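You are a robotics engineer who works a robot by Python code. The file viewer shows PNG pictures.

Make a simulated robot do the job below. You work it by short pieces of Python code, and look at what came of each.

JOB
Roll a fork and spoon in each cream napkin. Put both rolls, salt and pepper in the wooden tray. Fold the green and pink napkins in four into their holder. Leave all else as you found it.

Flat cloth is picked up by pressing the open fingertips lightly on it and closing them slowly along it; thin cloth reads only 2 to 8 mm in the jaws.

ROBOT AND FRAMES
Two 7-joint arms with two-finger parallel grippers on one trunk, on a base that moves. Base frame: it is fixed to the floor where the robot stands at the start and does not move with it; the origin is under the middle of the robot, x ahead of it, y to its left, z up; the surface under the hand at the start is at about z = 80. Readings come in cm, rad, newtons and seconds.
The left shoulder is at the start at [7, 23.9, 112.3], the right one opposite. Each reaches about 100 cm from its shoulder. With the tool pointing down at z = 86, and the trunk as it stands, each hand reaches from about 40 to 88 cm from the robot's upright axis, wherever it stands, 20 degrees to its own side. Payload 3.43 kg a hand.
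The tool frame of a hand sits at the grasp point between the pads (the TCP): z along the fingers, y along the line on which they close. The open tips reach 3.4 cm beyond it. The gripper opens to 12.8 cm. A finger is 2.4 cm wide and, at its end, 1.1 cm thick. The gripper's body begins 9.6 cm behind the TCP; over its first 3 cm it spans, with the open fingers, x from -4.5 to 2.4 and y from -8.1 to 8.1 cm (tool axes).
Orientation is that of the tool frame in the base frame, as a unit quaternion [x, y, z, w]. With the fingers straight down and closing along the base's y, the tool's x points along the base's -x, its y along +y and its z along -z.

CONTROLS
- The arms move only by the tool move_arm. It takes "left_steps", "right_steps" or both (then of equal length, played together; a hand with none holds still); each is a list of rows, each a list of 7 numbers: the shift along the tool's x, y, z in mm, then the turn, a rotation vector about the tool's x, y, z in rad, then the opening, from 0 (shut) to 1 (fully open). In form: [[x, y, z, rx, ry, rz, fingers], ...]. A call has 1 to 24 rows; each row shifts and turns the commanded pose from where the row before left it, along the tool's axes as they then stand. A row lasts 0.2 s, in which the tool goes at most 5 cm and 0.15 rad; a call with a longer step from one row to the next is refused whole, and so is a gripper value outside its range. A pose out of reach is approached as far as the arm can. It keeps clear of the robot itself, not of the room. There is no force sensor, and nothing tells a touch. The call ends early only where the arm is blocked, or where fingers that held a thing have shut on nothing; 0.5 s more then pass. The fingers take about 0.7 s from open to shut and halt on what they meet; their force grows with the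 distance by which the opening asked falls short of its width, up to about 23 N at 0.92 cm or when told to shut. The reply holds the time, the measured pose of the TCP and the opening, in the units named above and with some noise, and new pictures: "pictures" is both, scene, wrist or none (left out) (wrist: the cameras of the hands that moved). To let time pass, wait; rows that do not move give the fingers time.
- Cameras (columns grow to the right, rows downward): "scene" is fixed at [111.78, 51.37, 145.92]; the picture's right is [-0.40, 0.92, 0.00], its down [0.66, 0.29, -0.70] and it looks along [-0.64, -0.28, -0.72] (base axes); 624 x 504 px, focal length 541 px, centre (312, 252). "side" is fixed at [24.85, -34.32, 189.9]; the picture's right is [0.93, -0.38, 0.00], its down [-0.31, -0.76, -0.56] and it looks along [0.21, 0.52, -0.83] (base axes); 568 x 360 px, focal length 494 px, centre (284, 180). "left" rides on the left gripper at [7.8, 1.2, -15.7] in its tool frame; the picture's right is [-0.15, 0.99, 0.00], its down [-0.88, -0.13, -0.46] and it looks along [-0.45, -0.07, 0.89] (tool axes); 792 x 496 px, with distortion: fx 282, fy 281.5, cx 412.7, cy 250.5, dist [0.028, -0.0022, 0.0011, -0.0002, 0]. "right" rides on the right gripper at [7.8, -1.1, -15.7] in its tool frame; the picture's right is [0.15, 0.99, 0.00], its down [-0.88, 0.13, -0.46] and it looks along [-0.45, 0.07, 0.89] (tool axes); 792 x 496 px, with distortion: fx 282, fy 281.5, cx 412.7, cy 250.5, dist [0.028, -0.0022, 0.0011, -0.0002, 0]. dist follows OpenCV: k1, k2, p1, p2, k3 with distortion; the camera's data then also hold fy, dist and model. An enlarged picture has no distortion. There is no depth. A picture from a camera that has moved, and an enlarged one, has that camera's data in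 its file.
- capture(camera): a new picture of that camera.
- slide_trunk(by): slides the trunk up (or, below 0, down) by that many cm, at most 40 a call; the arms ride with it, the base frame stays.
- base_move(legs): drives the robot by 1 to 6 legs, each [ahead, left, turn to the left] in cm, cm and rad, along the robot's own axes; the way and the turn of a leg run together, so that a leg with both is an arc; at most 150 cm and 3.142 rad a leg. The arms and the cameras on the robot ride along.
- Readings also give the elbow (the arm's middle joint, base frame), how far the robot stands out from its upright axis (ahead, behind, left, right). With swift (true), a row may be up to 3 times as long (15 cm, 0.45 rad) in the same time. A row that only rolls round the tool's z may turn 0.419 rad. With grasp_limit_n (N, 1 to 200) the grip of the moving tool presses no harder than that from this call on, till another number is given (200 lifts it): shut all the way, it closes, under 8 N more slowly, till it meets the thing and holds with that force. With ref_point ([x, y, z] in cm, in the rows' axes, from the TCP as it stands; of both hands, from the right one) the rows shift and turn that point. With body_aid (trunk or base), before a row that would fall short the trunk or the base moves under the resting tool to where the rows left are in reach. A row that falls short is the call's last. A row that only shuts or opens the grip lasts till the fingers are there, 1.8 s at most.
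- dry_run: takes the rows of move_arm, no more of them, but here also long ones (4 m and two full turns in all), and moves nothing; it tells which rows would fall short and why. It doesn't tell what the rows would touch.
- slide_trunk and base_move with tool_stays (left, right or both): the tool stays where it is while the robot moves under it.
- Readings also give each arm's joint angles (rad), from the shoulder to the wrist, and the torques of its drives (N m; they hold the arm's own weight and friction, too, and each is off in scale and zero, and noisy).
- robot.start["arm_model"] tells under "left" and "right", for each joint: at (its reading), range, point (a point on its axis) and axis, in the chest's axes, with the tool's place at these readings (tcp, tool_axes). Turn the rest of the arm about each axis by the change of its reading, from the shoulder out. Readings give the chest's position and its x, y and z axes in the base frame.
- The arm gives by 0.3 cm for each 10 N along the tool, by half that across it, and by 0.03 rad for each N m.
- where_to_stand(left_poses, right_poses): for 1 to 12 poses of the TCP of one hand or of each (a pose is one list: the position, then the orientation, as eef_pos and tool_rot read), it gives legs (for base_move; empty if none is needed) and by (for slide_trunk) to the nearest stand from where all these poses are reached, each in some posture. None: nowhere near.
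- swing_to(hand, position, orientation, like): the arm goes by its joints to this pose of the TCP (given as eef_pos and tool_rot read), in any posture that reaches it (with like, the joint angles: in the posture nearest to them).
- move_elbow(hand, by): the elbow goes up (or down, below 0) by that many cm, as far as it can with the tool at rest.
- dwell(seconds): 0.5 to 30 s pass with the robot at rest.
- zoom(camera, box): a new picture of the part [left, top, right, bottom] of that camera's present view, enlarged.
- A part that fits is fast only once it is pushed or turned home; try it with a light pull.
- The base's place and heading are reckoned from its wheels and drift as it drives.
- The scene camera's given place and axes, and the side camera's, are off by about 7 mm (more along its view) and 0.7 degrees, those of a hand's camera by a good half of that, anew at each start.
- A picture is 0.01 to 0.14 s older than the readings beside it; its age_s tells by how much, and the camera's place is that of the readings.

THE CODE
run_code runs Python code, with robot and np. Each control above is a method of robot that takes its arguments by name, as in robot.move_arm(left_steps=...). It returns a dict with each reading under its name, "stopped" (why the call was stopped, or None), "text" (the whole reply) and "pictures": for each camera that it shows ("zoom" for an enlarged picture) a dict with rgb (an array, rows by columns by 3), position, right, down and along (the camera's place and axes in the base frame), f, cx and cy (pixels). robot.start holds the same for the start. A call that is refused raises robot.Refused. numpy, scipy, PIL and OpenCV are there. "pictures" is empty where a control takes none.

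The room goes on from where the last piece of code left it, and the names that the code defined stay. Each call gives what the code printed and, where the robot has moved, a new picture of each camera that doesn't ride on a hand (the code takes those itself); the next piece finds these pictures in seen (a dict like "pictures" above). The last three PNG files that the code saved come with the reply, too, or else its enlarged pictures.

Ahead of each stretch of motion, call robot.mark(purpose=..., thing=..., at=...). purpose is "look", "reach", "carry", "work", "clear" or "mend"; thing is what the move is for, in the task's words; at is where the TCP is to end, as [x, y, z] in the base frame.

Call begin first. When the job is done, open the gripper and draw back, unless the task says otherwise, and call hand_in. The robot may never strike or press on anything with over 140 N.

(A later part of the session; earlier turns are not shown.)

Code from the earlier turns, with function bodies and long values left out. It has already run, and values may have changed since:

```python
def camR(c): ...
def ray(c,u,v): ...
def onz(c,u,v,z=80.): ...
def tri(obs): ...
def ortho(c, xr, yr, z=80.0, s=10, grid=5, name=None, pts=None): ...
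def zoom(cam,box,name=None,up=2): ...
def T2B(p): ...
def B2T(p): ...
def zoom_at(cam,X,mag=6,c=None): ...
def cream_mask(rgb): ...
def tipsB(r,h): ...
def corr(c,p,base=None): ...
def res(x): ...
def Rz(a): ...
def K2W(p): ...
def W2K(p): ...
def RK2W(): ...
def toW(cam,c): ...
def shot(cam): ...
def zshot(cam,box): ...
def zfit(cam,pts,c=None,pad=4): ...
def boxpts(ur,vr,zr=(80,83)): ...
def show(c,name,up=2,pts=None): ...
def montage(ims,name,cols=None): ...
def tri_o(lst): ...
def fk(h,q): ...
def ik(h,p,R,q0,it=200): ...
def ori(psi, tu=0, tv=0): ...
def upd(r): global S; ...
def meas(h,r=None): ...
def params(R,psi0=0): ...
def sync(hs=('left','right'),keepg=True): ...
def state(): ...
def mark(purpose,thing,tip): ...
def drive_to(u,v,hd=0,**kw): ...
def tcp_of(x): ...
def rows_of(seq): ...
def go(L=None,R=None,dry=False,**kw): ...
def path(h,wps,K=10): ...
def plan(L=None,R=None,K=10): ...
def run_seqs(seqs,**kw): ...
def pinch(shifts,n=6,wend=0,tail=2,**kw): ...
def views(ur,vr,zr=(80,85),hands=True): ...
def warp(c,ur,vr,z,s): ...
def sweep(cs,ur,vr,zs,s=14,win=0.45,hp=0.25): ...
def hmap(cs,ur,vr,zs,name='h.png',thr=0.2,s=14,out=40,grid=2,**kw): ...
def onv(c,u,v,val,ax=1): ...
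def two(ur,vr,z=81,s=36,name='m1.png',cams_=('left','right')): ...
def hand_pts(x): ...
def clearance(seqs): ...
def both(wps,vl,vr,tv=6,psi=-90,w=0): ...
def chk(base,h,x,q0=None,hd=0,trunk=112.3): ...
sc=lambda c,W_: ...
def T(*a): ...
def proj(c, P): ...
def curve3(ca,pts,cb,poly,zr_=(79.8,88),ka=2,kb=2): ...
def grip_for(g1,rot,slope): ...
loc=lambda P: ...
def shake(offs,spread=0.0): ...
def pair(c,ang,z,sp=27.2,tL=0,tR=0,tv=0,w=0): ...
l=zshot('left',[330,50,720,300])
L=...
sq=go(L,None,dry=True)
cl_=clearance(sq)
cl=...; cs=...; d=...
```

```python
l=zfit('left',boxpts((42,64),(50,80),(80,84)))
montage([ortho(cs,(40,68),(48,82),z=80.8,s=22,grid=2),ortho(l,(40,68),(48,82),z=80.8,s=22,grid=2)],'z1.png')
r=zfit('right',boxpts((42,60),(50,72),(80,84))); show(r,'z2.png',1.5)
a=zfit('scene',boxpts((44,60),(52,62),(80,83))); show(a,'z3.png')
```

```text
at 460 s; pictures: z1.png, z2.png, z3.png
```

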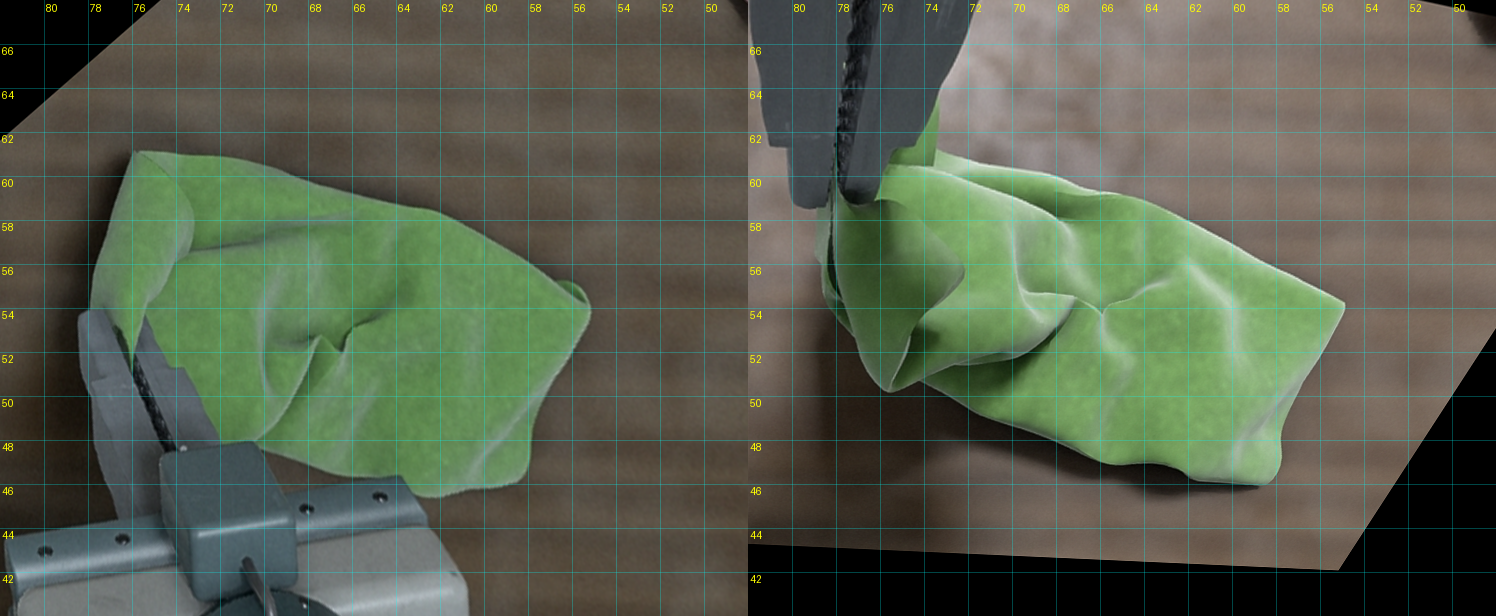

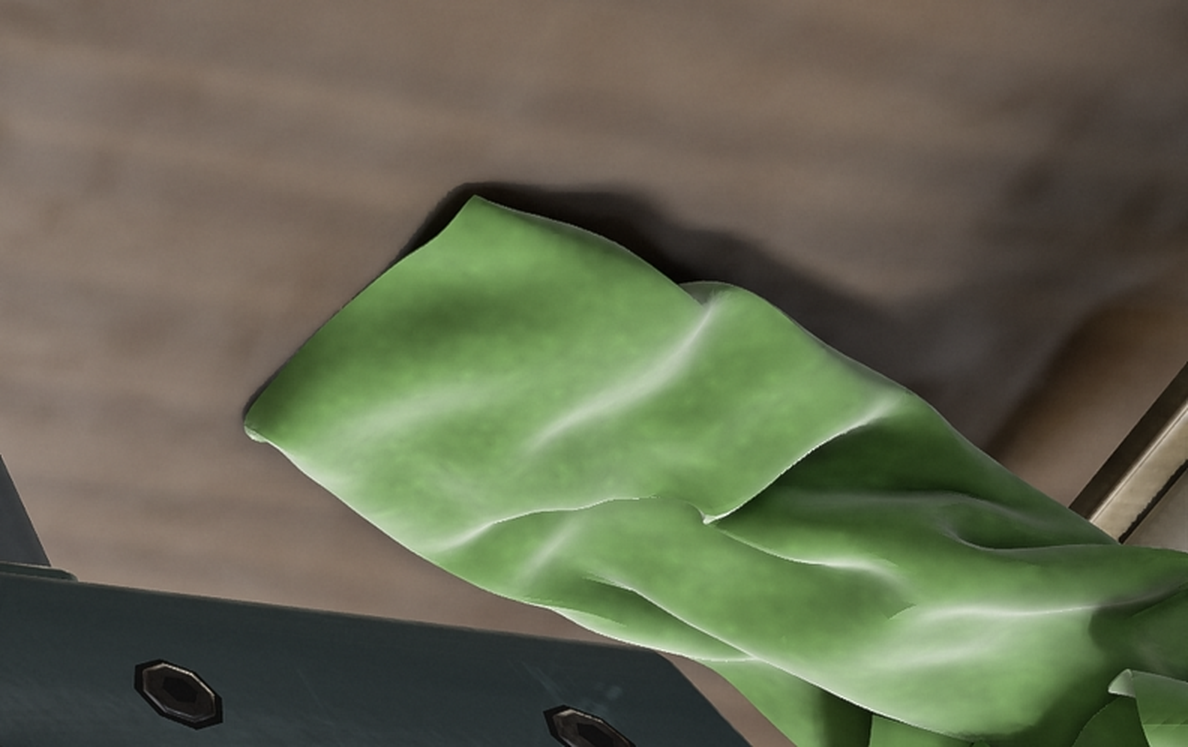

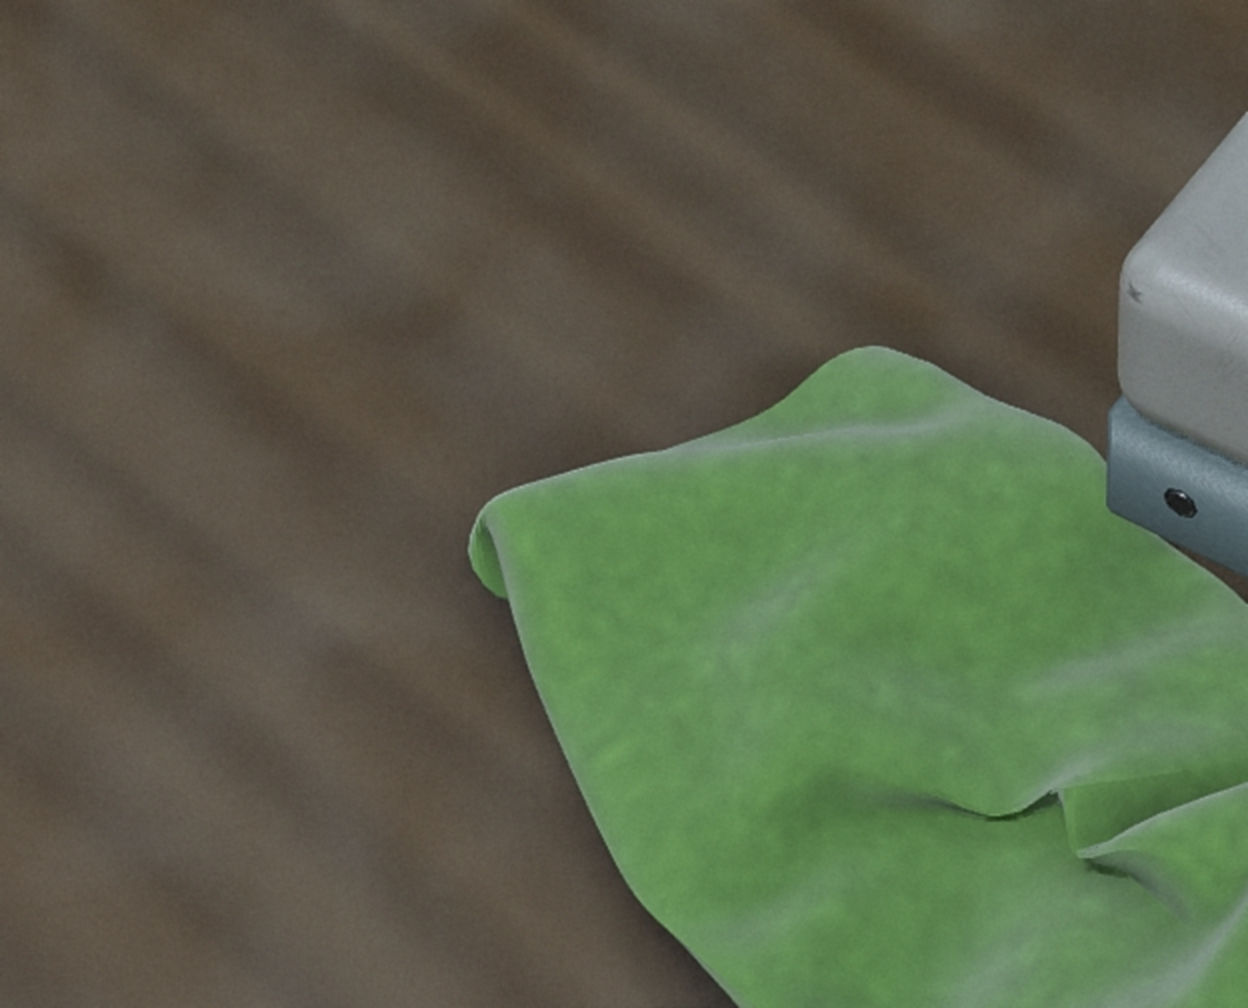

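```python
L=[(4,(55,73,99,22,0,0,0)),(4,(54,76,108,46,0,0,0)),(3,(54,71,103.5,42,0,0,0)),(5,(53.5,59,94,22,0,0,0)),(4,(53,49,85.5,4,0,0,0)),(3,(53,44,81.6,0,0,0,0))]
sq=go(L,None,dry=True); cl_=clearance(sq); print(cl_)
if cl_.min()>2.5:
    mark('mend','green napkin',(53,44,81.6)); go(L,None)
    cs=zfit('scene',boxpts((42,66),(40,76),(80,84))); show(cs,'z1.png')
    d=zfit('side',boxpts((42,66),(40,76),(80,84))); show(d,'z2.png')
    cl=shot('left'); montage([ortho(cs,(40,68),(38,78),z=80.5,s=20,grid=2),ortho(cl,(40,68),(38,78),z=80.5,s=20,grid=2)],'z3.png')
```

```text
left rows 24 max step 33.7 0.132
every row is in reach
[29.7 28.6 28.  27.3 26.7 26.7 27.5 28.8 29.7 29.3 27.4 24.8 22.6 20.3
 17.9 15.6 13.6 11.7  9.9  8.2  6.6  5.   3.6  2.9  3.1]
left tip [53.04 44.08 81.56] ori [ 0.1 -0.   0.1] w 0.32 | err [ 0.04  0.08 -0.04] q [ 1.68 -0.05 -1.88  1.12  1.81 -1.34  1.12]
right tip [40.04 31.92 94.9 ] ori [0. 0. 0.] w 3.26 | err [ 0.04 -0.08 -0.1 ] q [ 1.86  0.78 -1.68  1.99 -1.35  1.58 -1.94]
base [-14.2  53.9] -0.38 t 465.3
at 465 s; pictures: scene, side, z1.png, z2.png, z3.png
```

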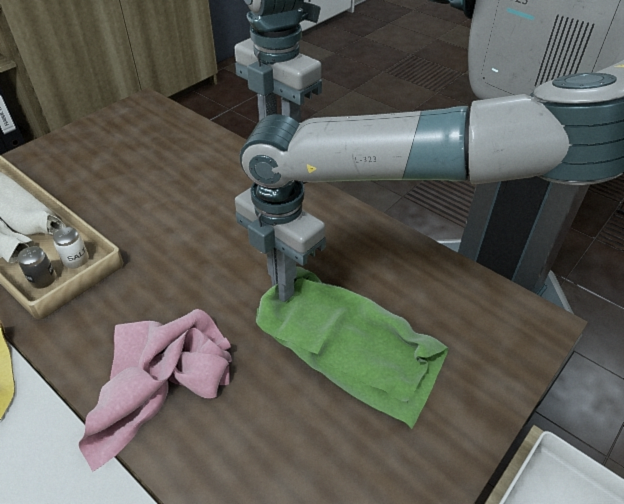

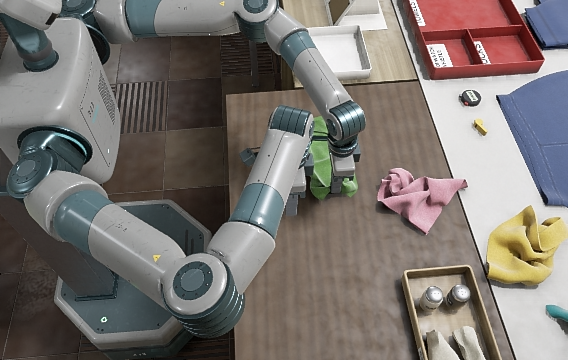

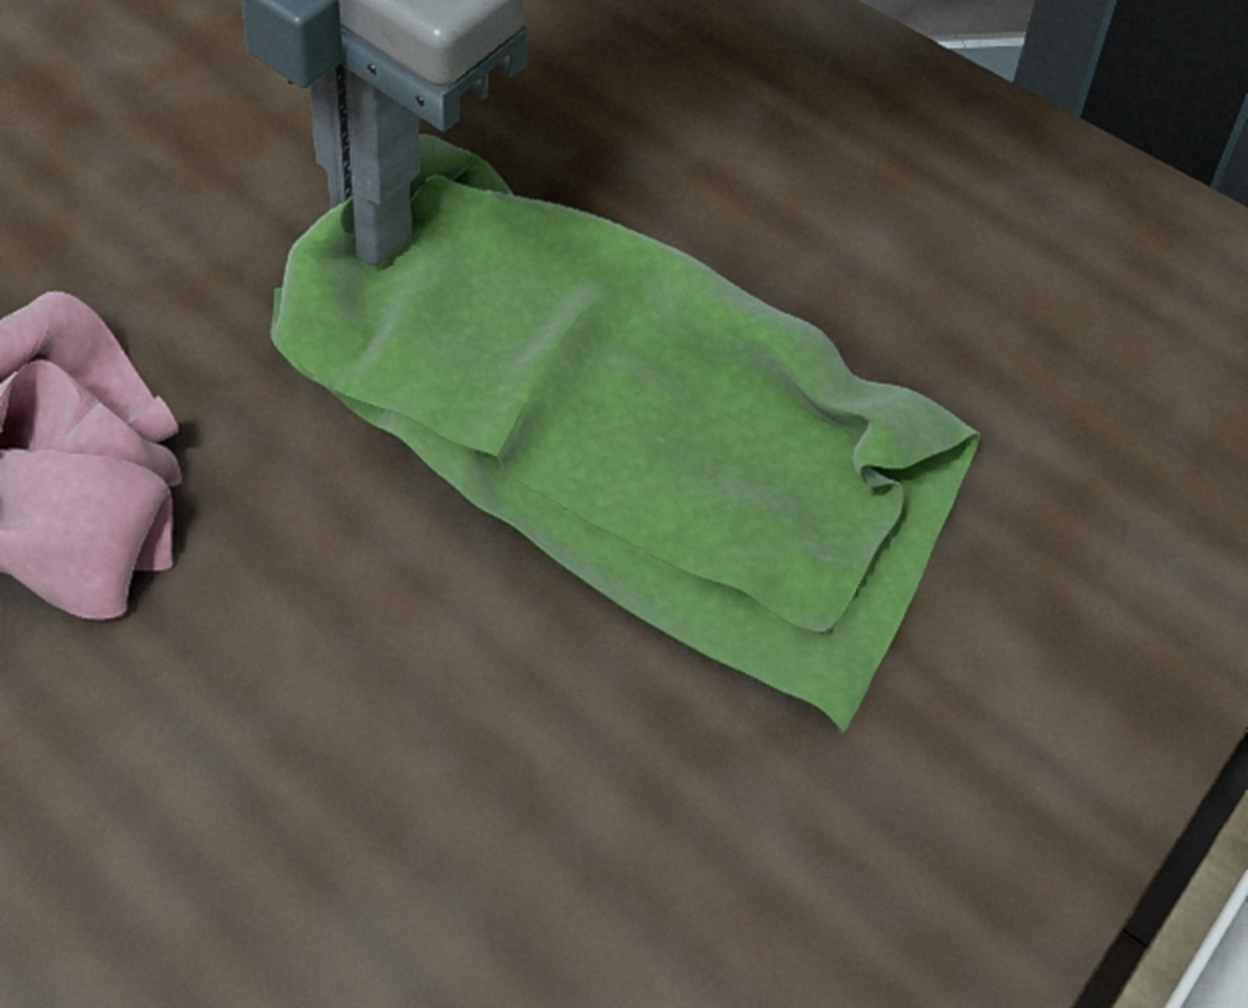

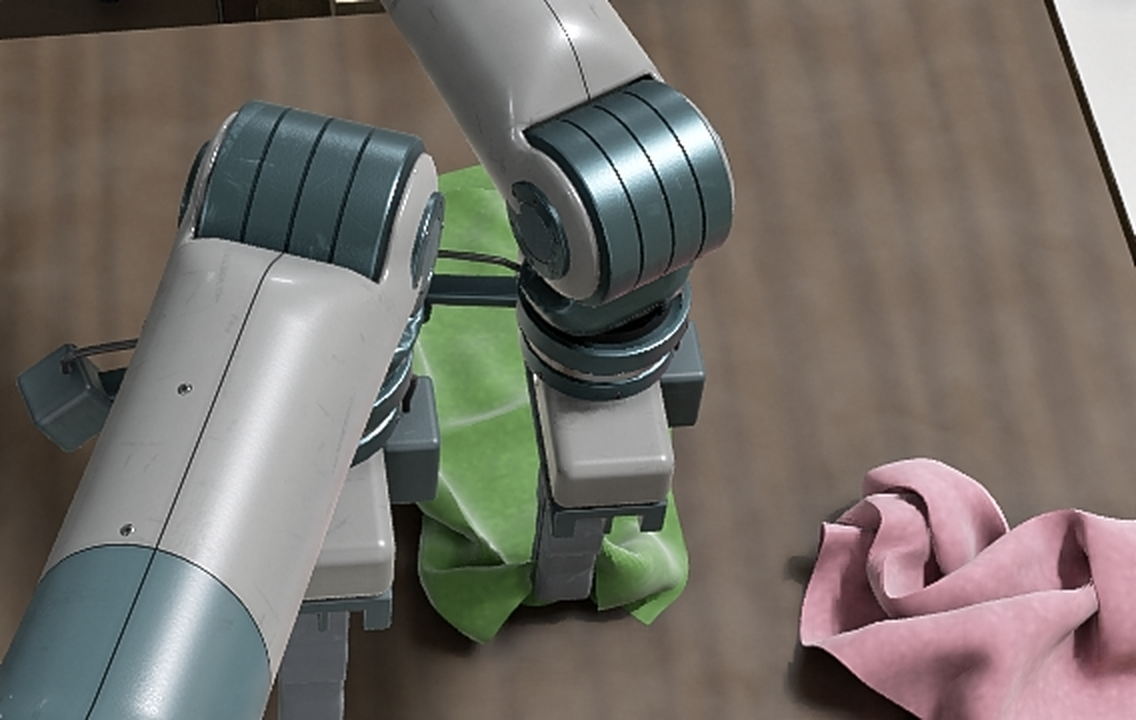

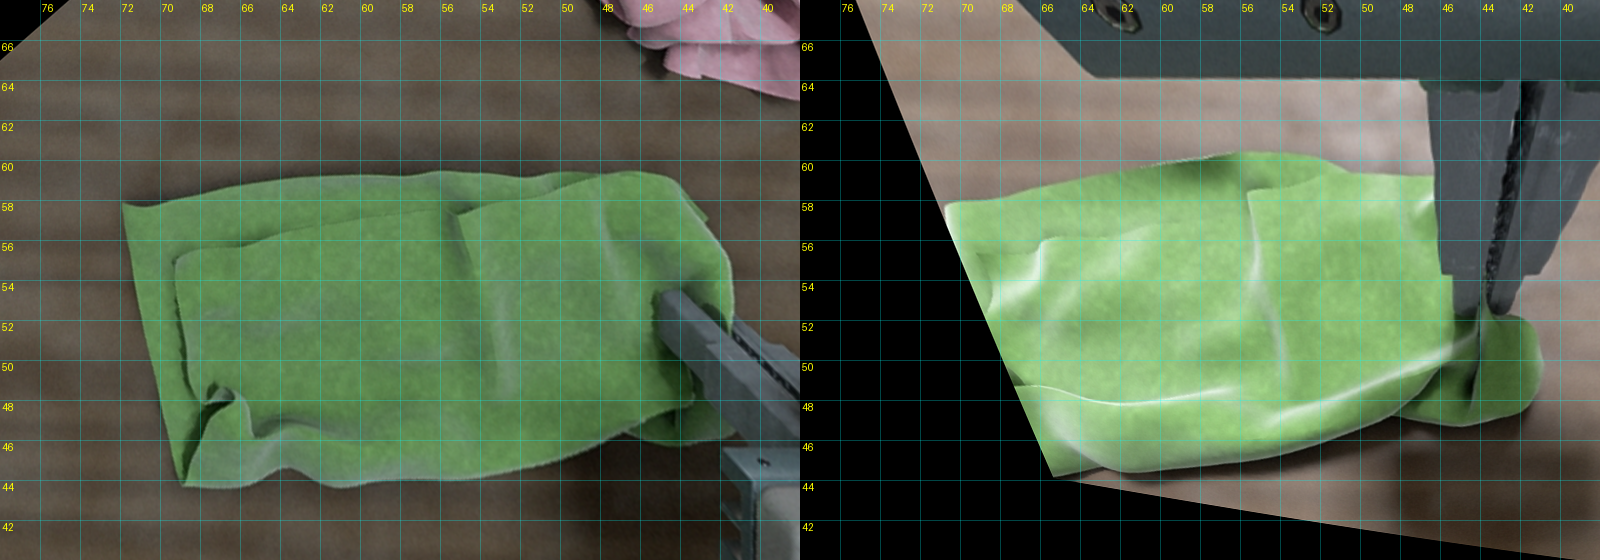

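```python
L=[(2,(53,44,80.45,0,0,0,0)),(6,(53,41.7,80.4,0,0,0,4.6)),(3,(53,43.5,85,4,0,0,4.6)),(8,(51.5,64,87,66,0,0,2.5))]
sq=go(L,None,dry=True); cl_=clearance(sq); print(cl_)
if cl_.min()>2.3:
    mark('mend','green napkin',(51.5,64,87)); go(L,None)
    cs=zfit('scene',boxpts((42,66),(36,76),(80,84))); show(cs,'z1.png')
    d=zfit('side',boxpts((42,66),(36,76),(80,84))); show(d,'z2.png')
    cl=shot('left'); montage([ortho(cs,(40,68),(36,76),z=80.5,s=20,grid=2),ortho(cl,(40,68),(36,76),z=80.5,s=20,grid=2)],'z3.png')
```

```text
left rows 21 max step 25.2 0.134
every row is in reach
[ 3.1  3.8  4.2  4.2  4.2  4.2  4.   3.5  3.3  3.3  1.9  0.2  0.7  0.9
  1.6  2.8  4.3  6.   7.9 10.  12.3 14.7]
at 465 s; pictures: scene, side
```

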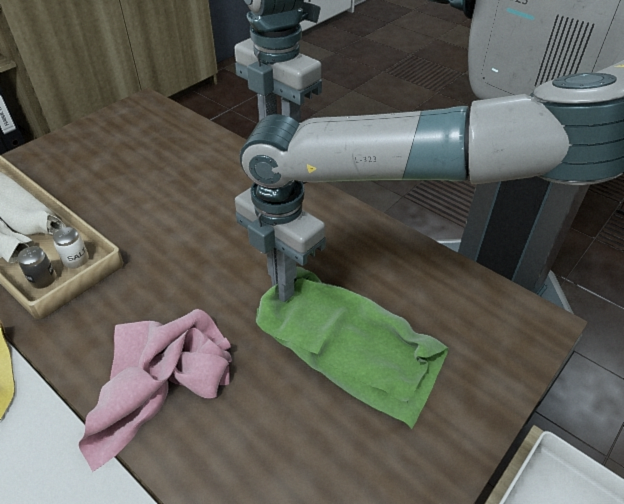

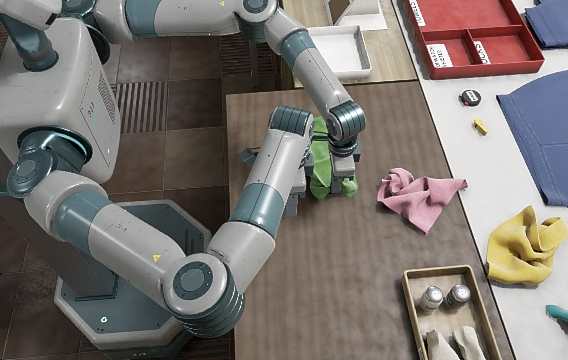

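```python
R=[(8,(40,26.5,91,0,0,0,3.4))]
sq=go(L,R,dry=True); cl_=clearance(sq); print(cl_)
if cl_.min()>2.5:
    mark('mend','green napkin',(51.5,64,87)); go(L,R)
    cs=zfit('scene',boxpts((42,66),(36,76),(80,84))); show(cs,'z1.png')
    d=zfit('side',boxpts((42,66),(36,76),(80,84))); show(d,'z2.png')
    cl=shot('left'); montage([ortho(cs,(40,68),(36,76),z=80.5,s=20,grid=2),ortho(cl,(40,68),(36,76),z=80.5,s=20,grid=2)],'z3.png')
```

```text
left rows 21 max step 25.2 0.134
right rows 21 max step 9.7 0.0
every row is in reach
[ 3.1  3.6  3.9  3.8  3.8  3.7  3.7  3.8  4.   4.2  4.5  4.9  5.5  6.1
  7.   8.1  9.5 11.2 13.  15.1 17.3 19.8]
left tip [51.63 64.13 87.05] ori [66.  -0.1  0.1] w 2.41 | err [0.13 0.13 0.05] q [ 1.88  0.38 -2.01  1.54  1.88 -1.27  2.2 ]
right tip [40.02 26.5  90.94] ori [0. 0. 0.] w 3.26 | err [ 0.02 -0.   -0.06] q [ 1.8   0.91 -1.7   2.01 -1.43  1.56 -2.05]
base [-14.2  53.9] -0.38 t 471.0
at 471 s; pictures: scene, side, z1.png, z2.png, z3.png
```

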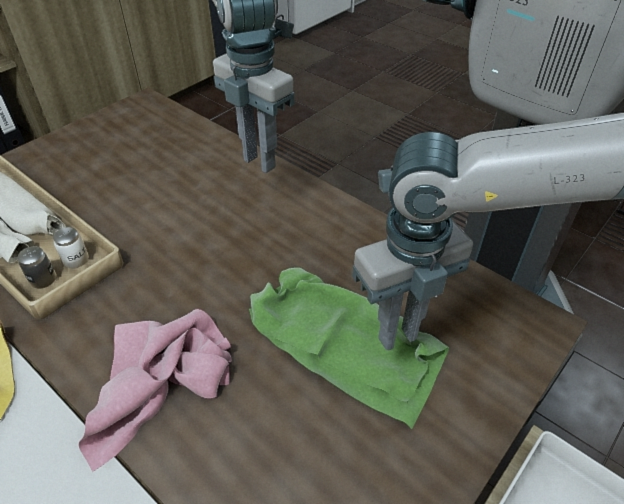

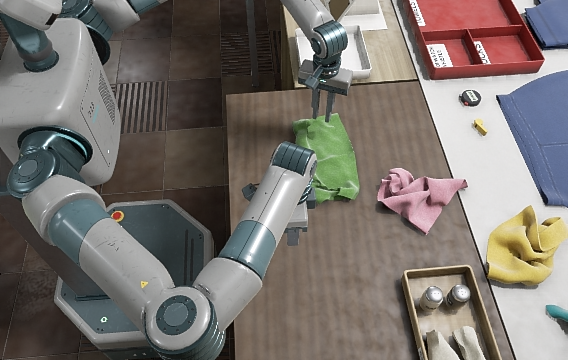

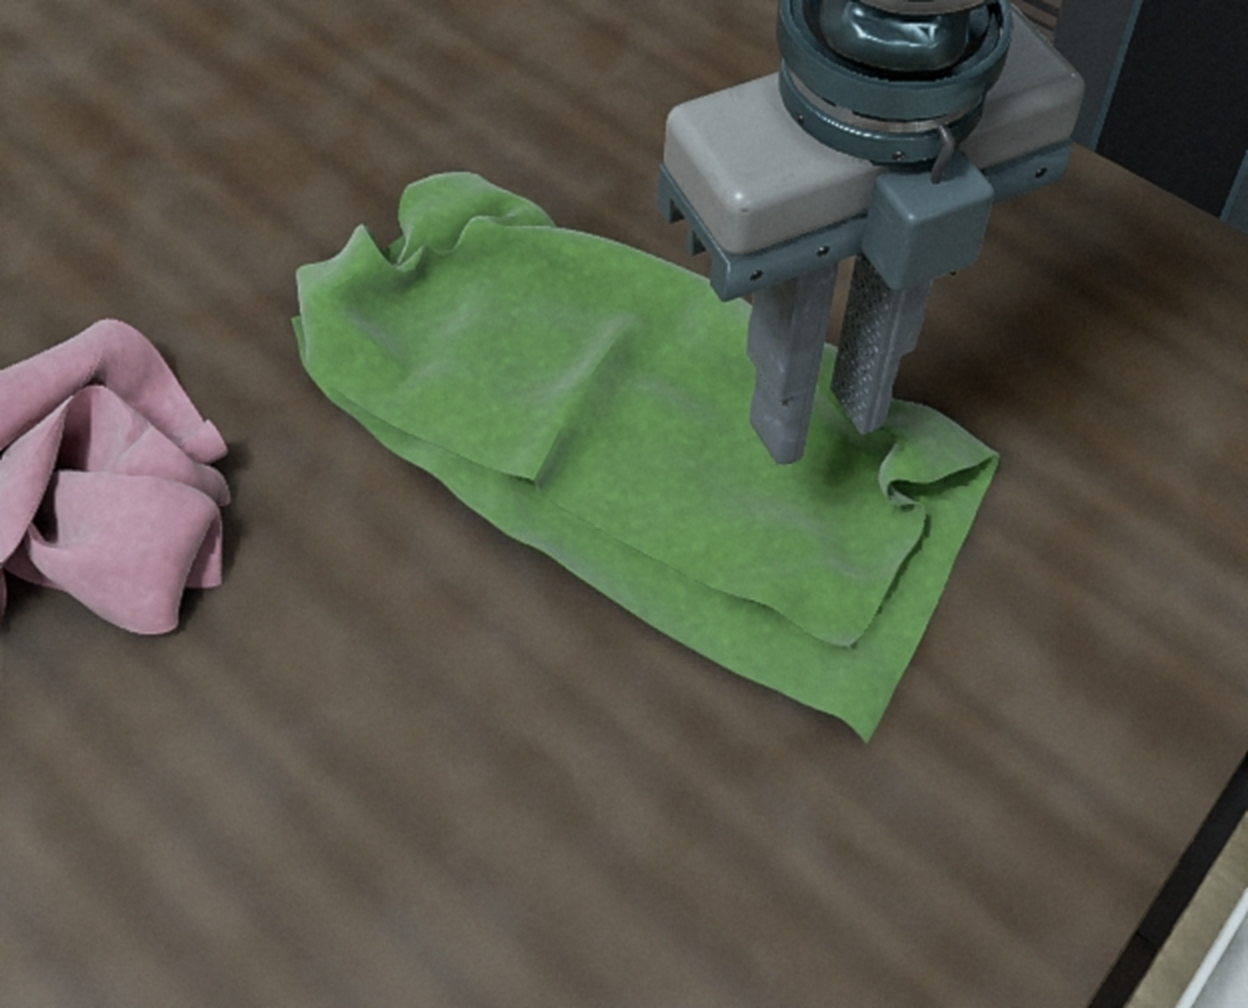

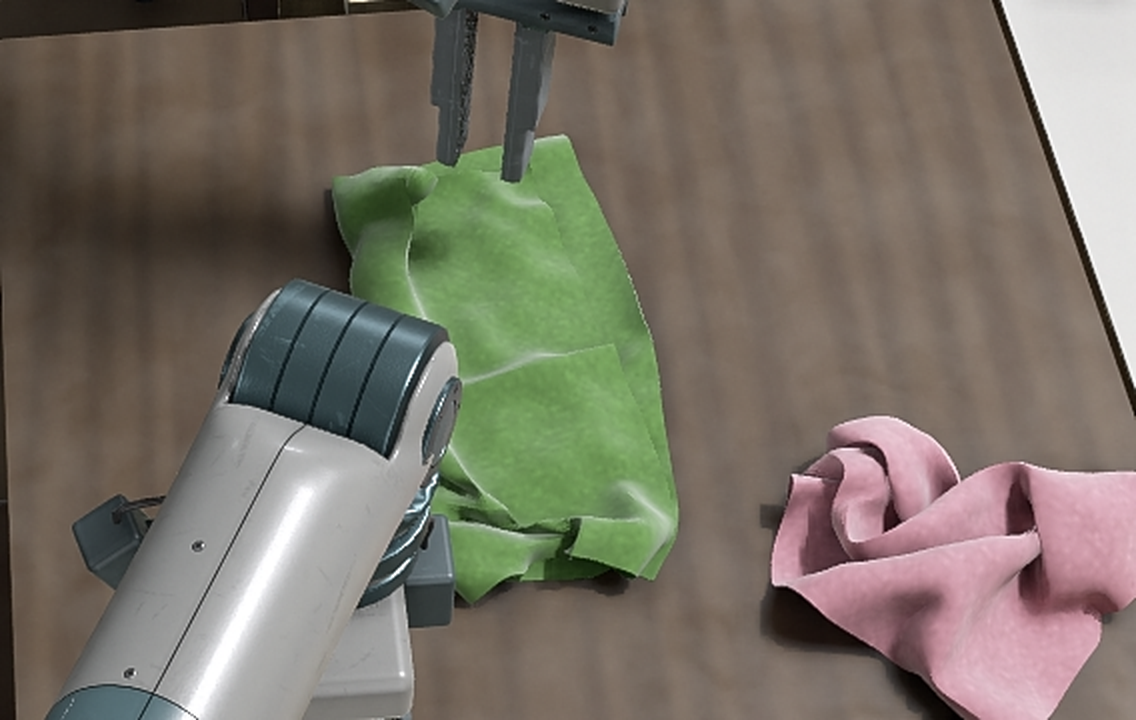

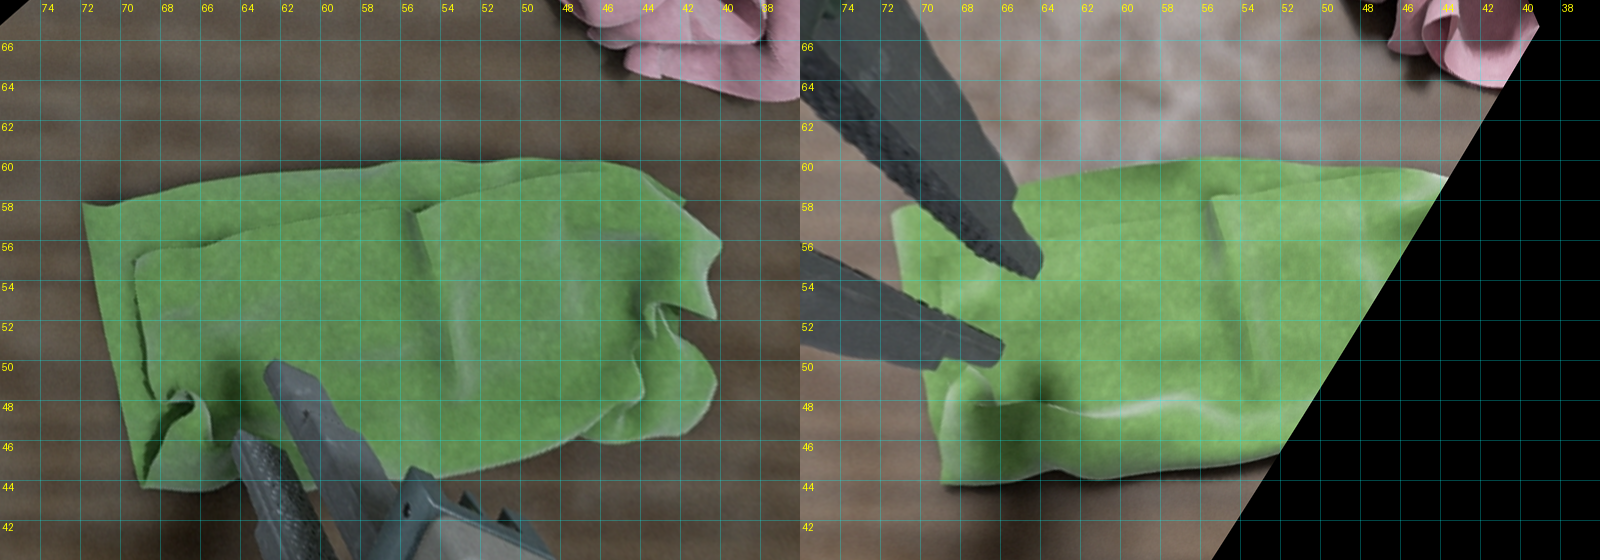

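```python
L=[(11,(51.2,66.3,84,98,0,0,3.0))]
R=[(12,(52.5,43,88,-90,0,12,7.0))]
sq=go(L,R,dry=True); cl_=clearance(sq); print(cl_)
if cl_.min()>2.5:
    mark('mend','green napkin',(52.5,43,88)); go(L,R)
    r=zfit('right',boxpts((44,61),(38,52),(80,84))); show(r,'z1.png')
    d=zfit('side',boxpts((44,61),(38,52),(80,84))); show(d,'z2.png')
    a=zfit('scene',boxpts((44,61),(38,52),(80,84))); show(a,'z3.png')
```

```text
left rows 13 max step 3.6 0.053
right rows 13 max step 17.3 0.135
every row is in reach
[19.8 19.  18.2 17.4 16.  14.8 14.  12.7 10.5  8.7  7.4  6.8  6.3  5.5]
left tip [51.34 66.6  84.  ] ori [97.8 -0.2  0.3] w 3.01 | err [0.14 0.3  0.  ] q [ 1.87  0.41 -2.08  1.57  1.86 -1.2   2.74]
right tip [52.56 43.16 87.93] ori [-90.2  -0.2  12. ] w 6.96 | err [ 0.06  0.16 -0.07] q [ 1.7   0.53 -1.72  1.54 -1.34  1.32 -0.58]
base [-14.2  53.9] -0.38 t 474.1
at 474 s; pictures: scene, side, z1.png, z2.png, z3.png
```

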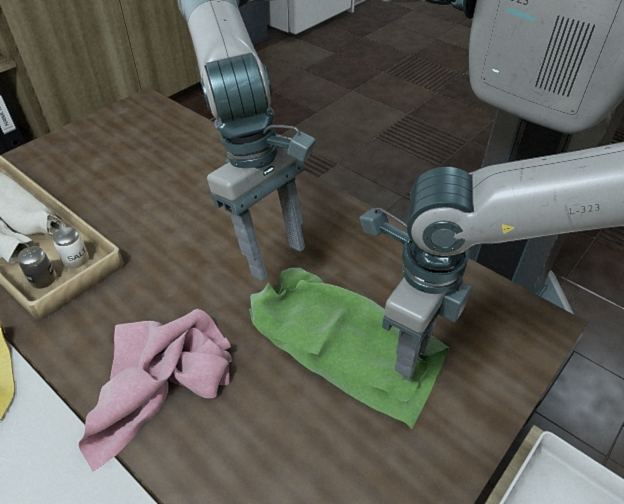

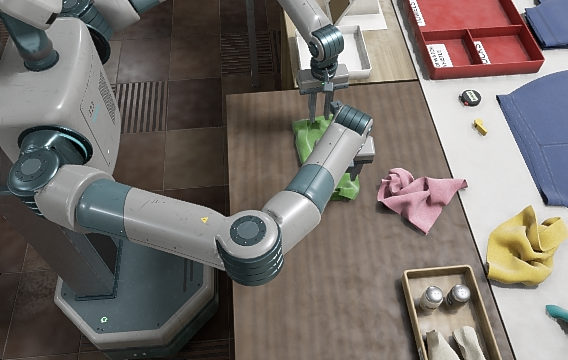

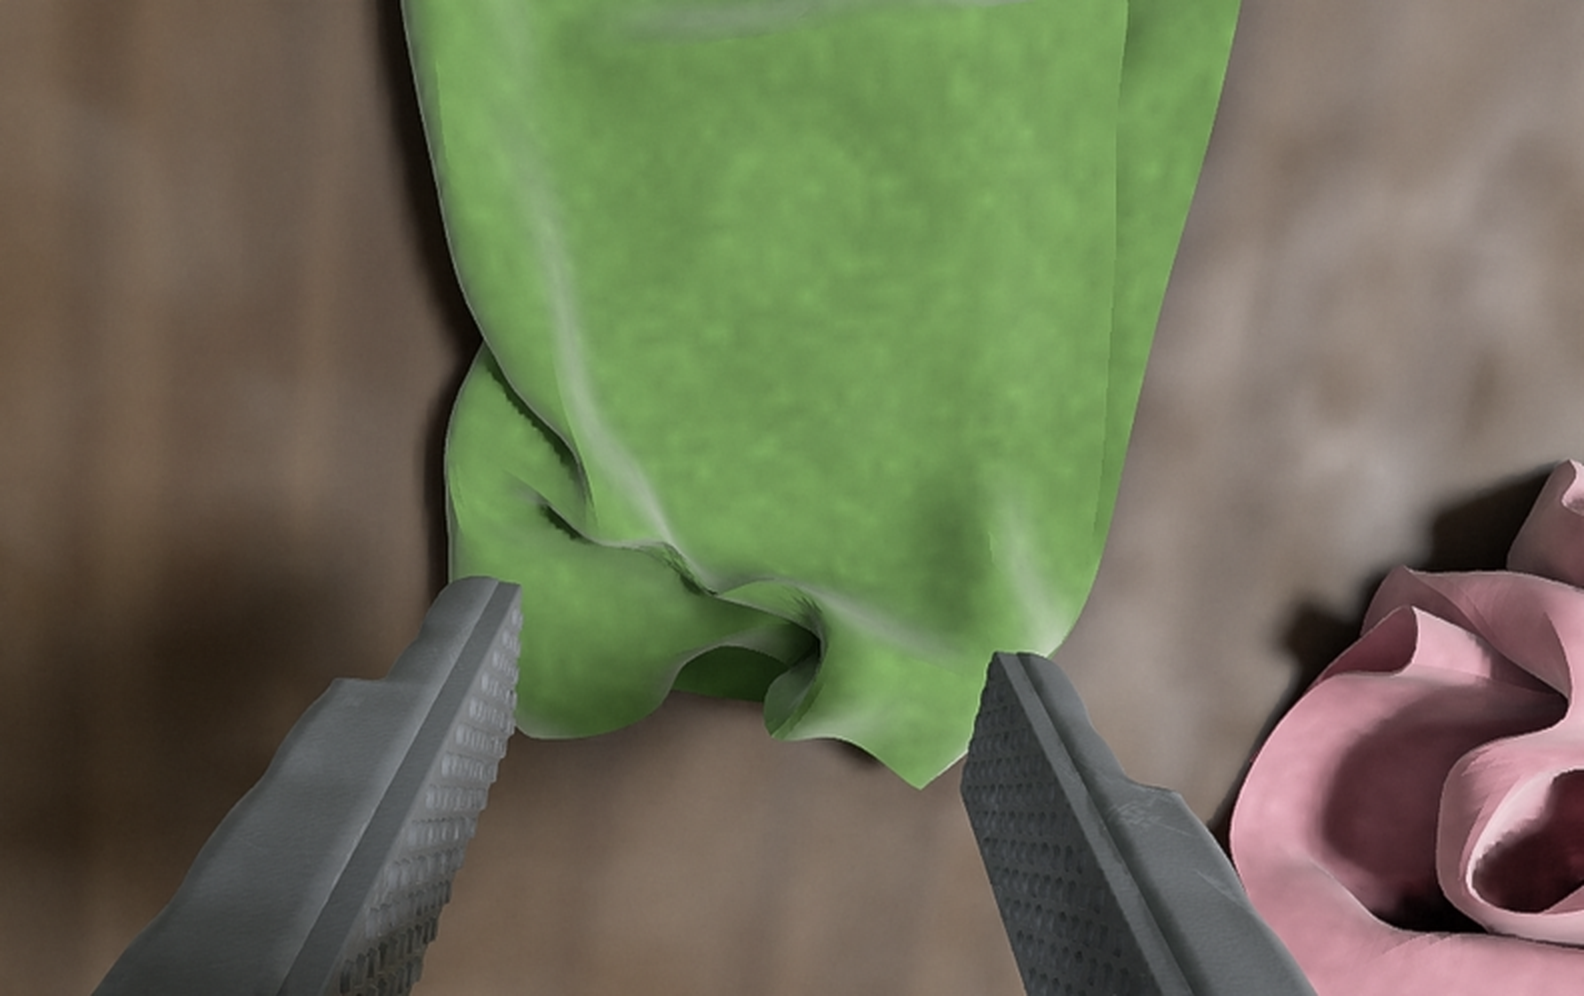

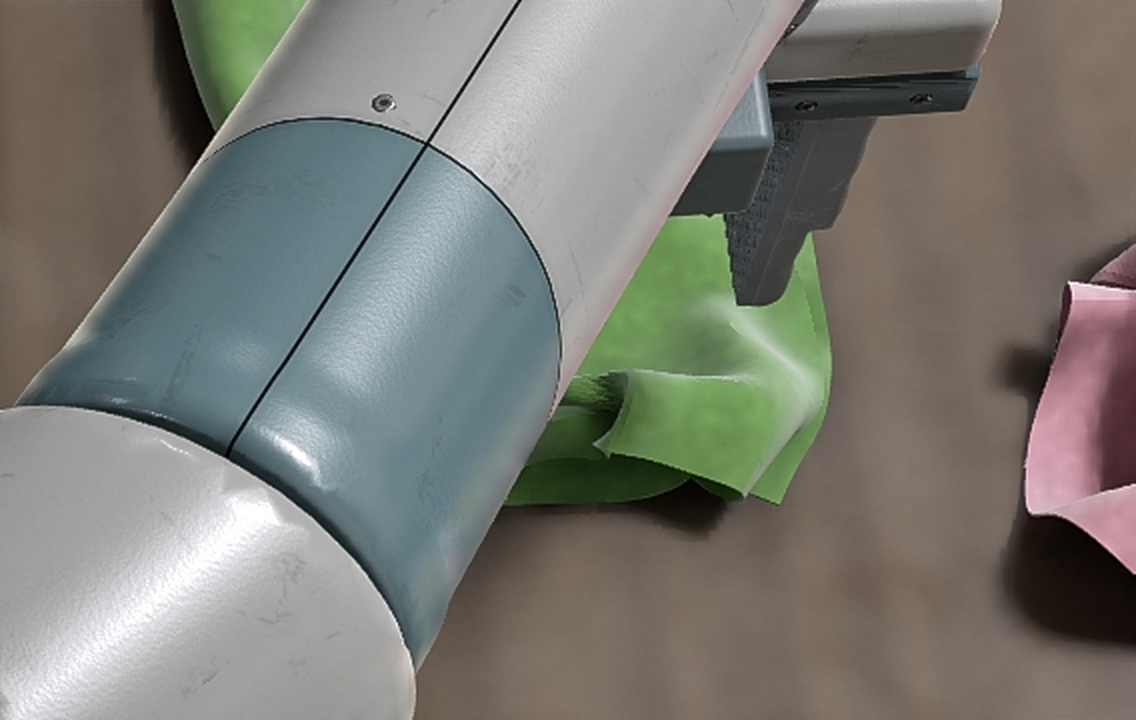

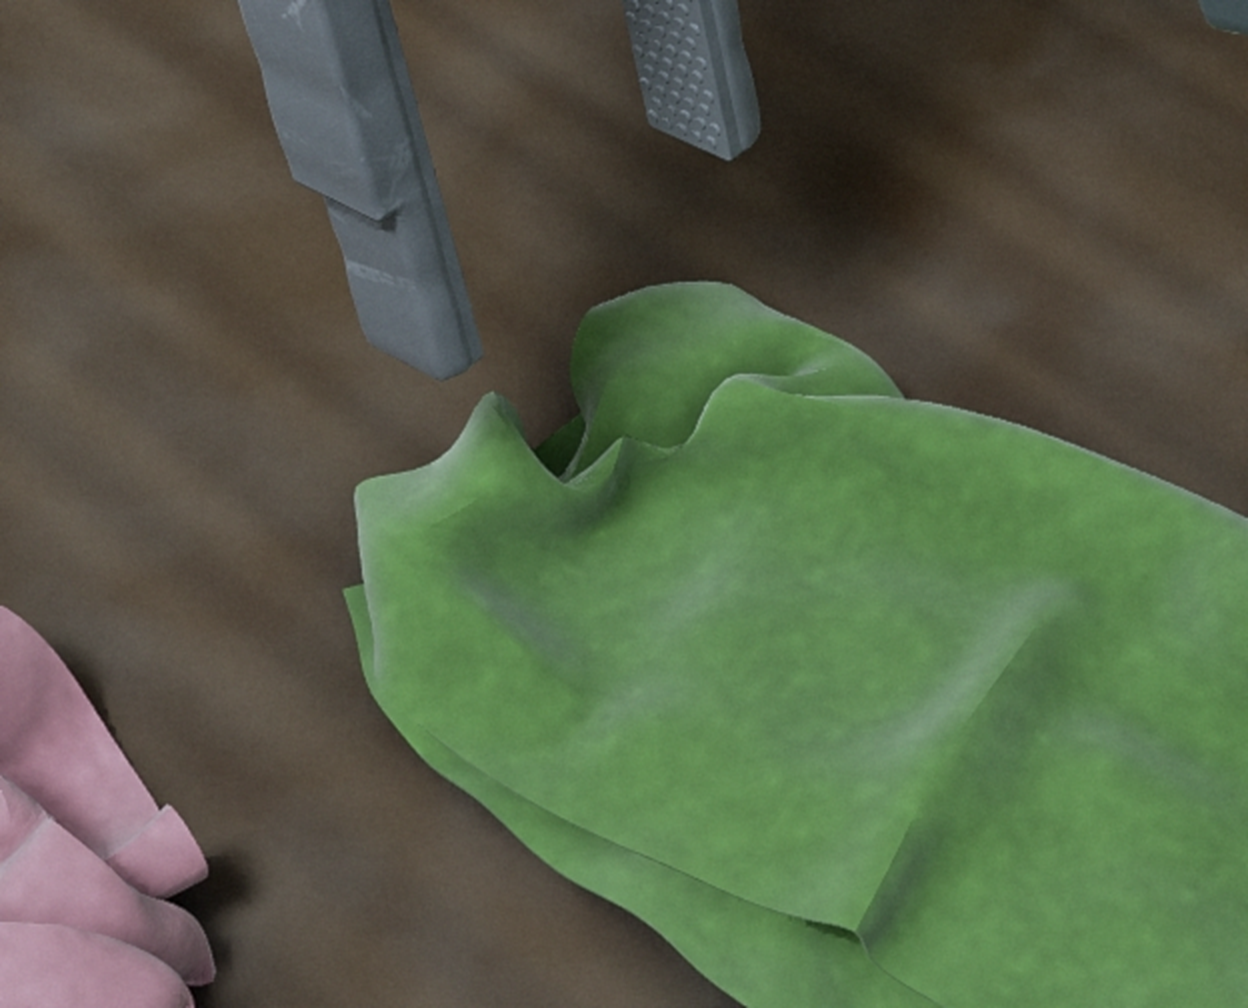

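```python
L=[(4,(51.6,66.2,80.15,98,0,0,3.0)),(9,()),(9,(51.4,68.3,80.2,98,0,0,9.8))]
R=[(2,(53.3,46.3,84.5,-90,0,16,3.0)),(2,(53.3,47.0,80.85,-90,0,16,2.2)),(8,(52.8,41.8,80.6,-90,0,6,9.6)),(1,(52.8,41.7,80.25,-90,0,5,9.6))]
sq=go(L,R,dry=True); cl_=clearance(sq); print(cl_)
if cl_.min()>2.5:
    mark('mend','green napkin',(52.8,41.7,80.3)); go(L,R)
    cs=zfit('scene',boxpts((42,66),(36,76),(80,84))); show(cs,'z1.png')
    cl=shot('left'); cr=shot('right')
    montage([ortho(cl,(40,66),(36,76),z=80.4,s=20,grid=2),ortho(cr,(40,66),(36,76),z=80.4,s=20,grid=2)],'z3.png')
```

```text
left rows 22 max step 13.2 0.0
right rows 22 max step 26.7 0.048
every row is in reach
[5.5 4.4 3.5 3.1 2.8 2.9 3.2 3.5 3.9 4.2 4.5 4.6 4.5 4.3 4.3 4.4 4.6 4.8
 5.1 5.4 5.7 6.  6.4]
left tip [51.52 68.56 80.27] ori [98.  -0.   0.2] w 9.85 | err [0.12 0.26 0.07] q [ 1.83  0.43 -2.12  1.57  1.82 -1.14  2.73]
right tip [52.86 41.79 80.25] ori [-90.3  -0.2   5. ] w 9.6 | err [0.06 0.09 0.  ] q [ 1.64  0.48 -1.82  1.51 -1.45  1.29 -0.56]
base [-14.2  53.9] -0.38 t 479.0
at 479 s; pictures: scene, side, z1.png, z3.png
```

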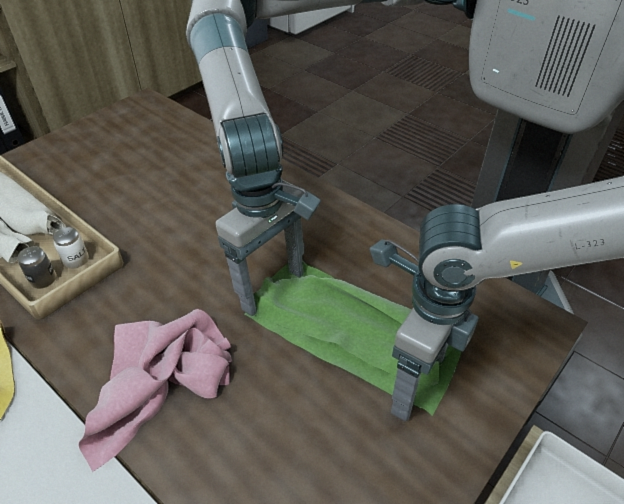

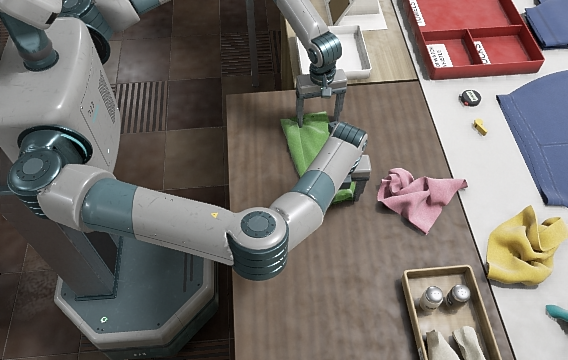

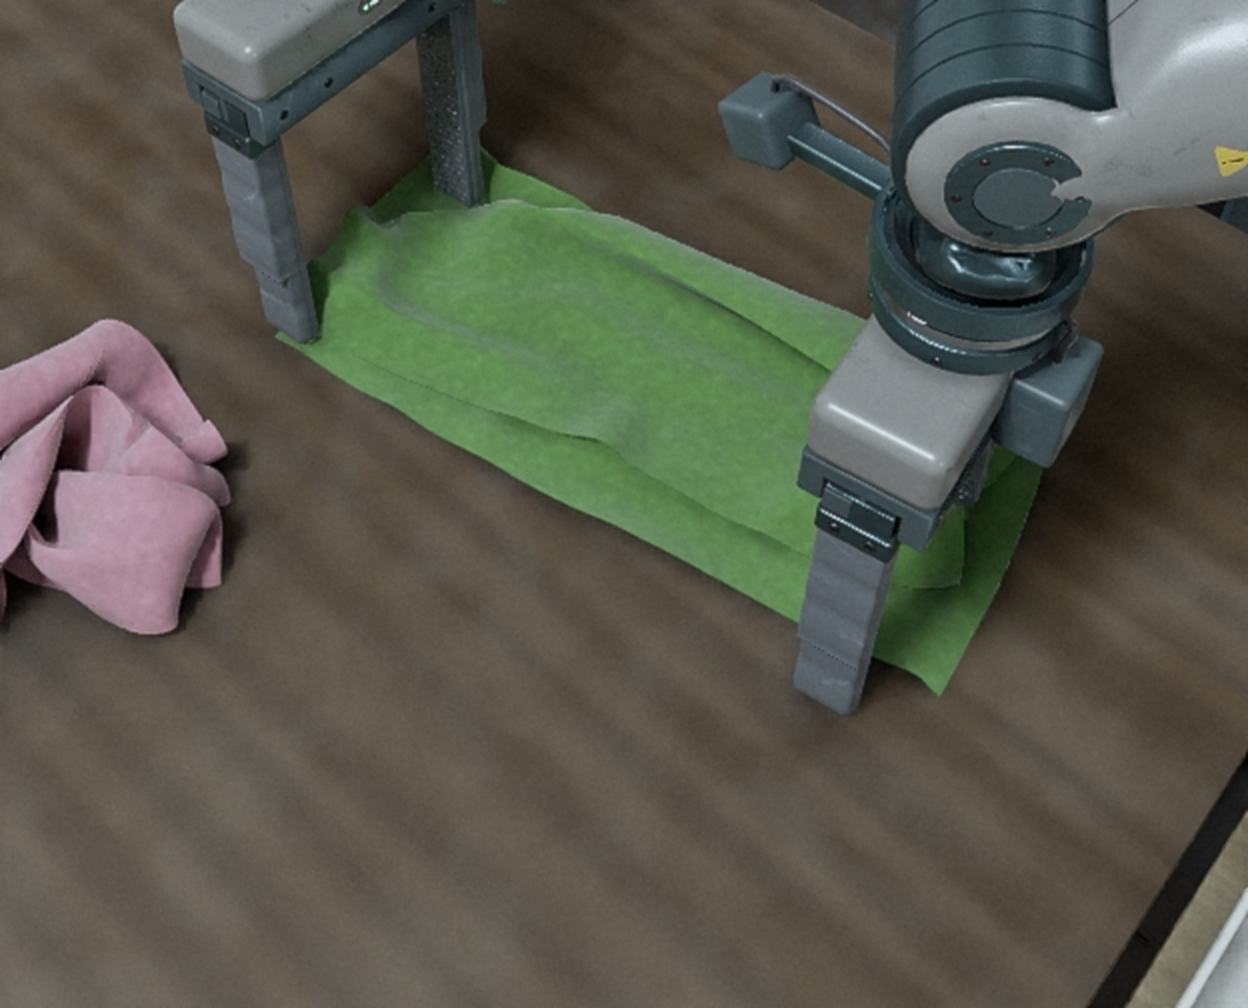

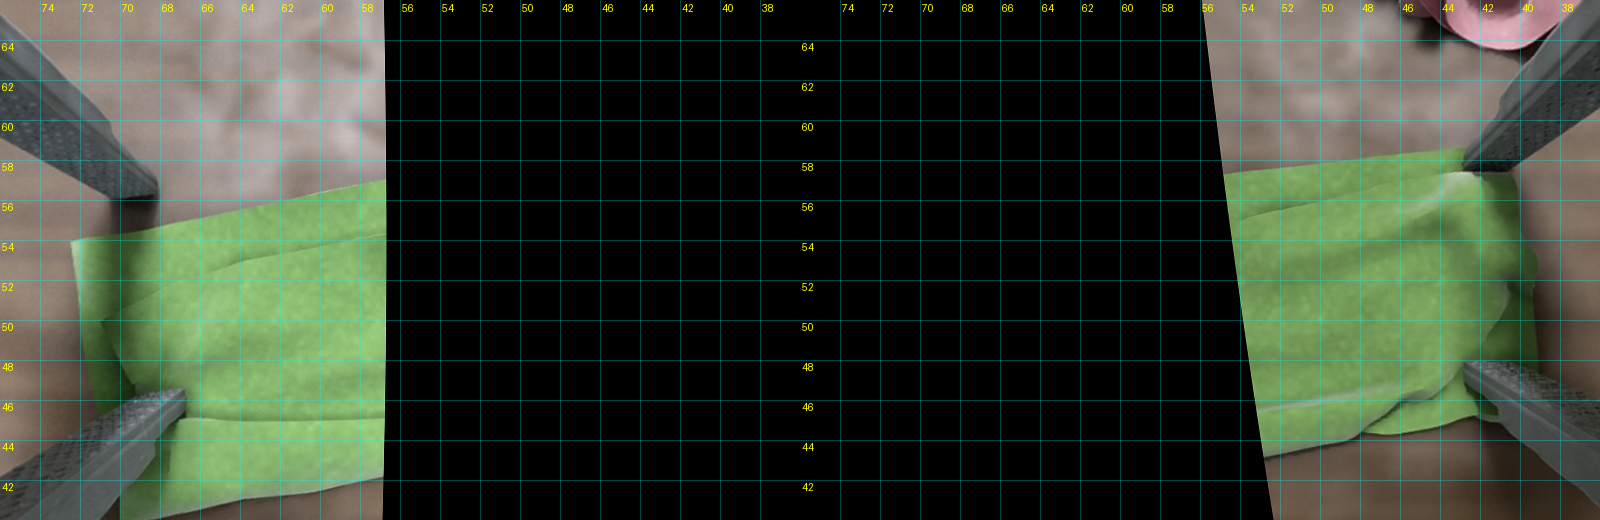

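```python
L=[(2,(50.8,68.3,82.6,97,0,0,9.4)),(4,(45.8,67.9,82.8,96,0,0,7.1)),(3,(45.65,67.85,80.0,96,-0.3,0,7.1)),(1,()),(9,(47.6,68.15,80.0,96,-0.3,0,11.0))]
sq=go(L,None,dry=True); cl_=clearance(sq); print(cl_)
if cl_.min()>2.5:
    mark('mend','green napkin',(47.6,68.15,80.1)); go(L,None)
    cs=zfit('scene',boxpts((38,62),(36,76),(80,84))); show(cs,'z1.png')
    cl=shot('left'); cr=shot('right')
    montage([ortho(cl,(36,62),(52,76),z=80.4,s=24,grid=2),ortho(cs,(36,62),(36,76),z=80.4,s=24,grid=2)],'z3.png')
```

```text
left rows 19 max step 16.7 0.01
every row is in reach
[6.4 6.4 6.5 6.6 6.7 6.7 6.7 6.6 6.5 6.5 6.5 6.5 6.6 6.6 6.6 6.6 6.6 6.6
 6.6 6.6]
left tip [47.67 68.39 80.22] ori [95.8  0.2  0. ] w 10.99 | err [0.07 0.24 0.22] q [ 1.86  0.47 -2.14  1.72  1.78 -1.11  2.8 ]
right tip [52.86 41.79 80.25] ori [-90.3  -0.    5. ] w 9.6 | err [0.06 0.09 0.  ] q [ 1.64  0.48 -1.82  1.51 -1.45  1.29 -0.56]
base [-14.2  53.9] -0.38 t 483.4
at 483 s; pictures: scene, side, z1.png, z3.png
```

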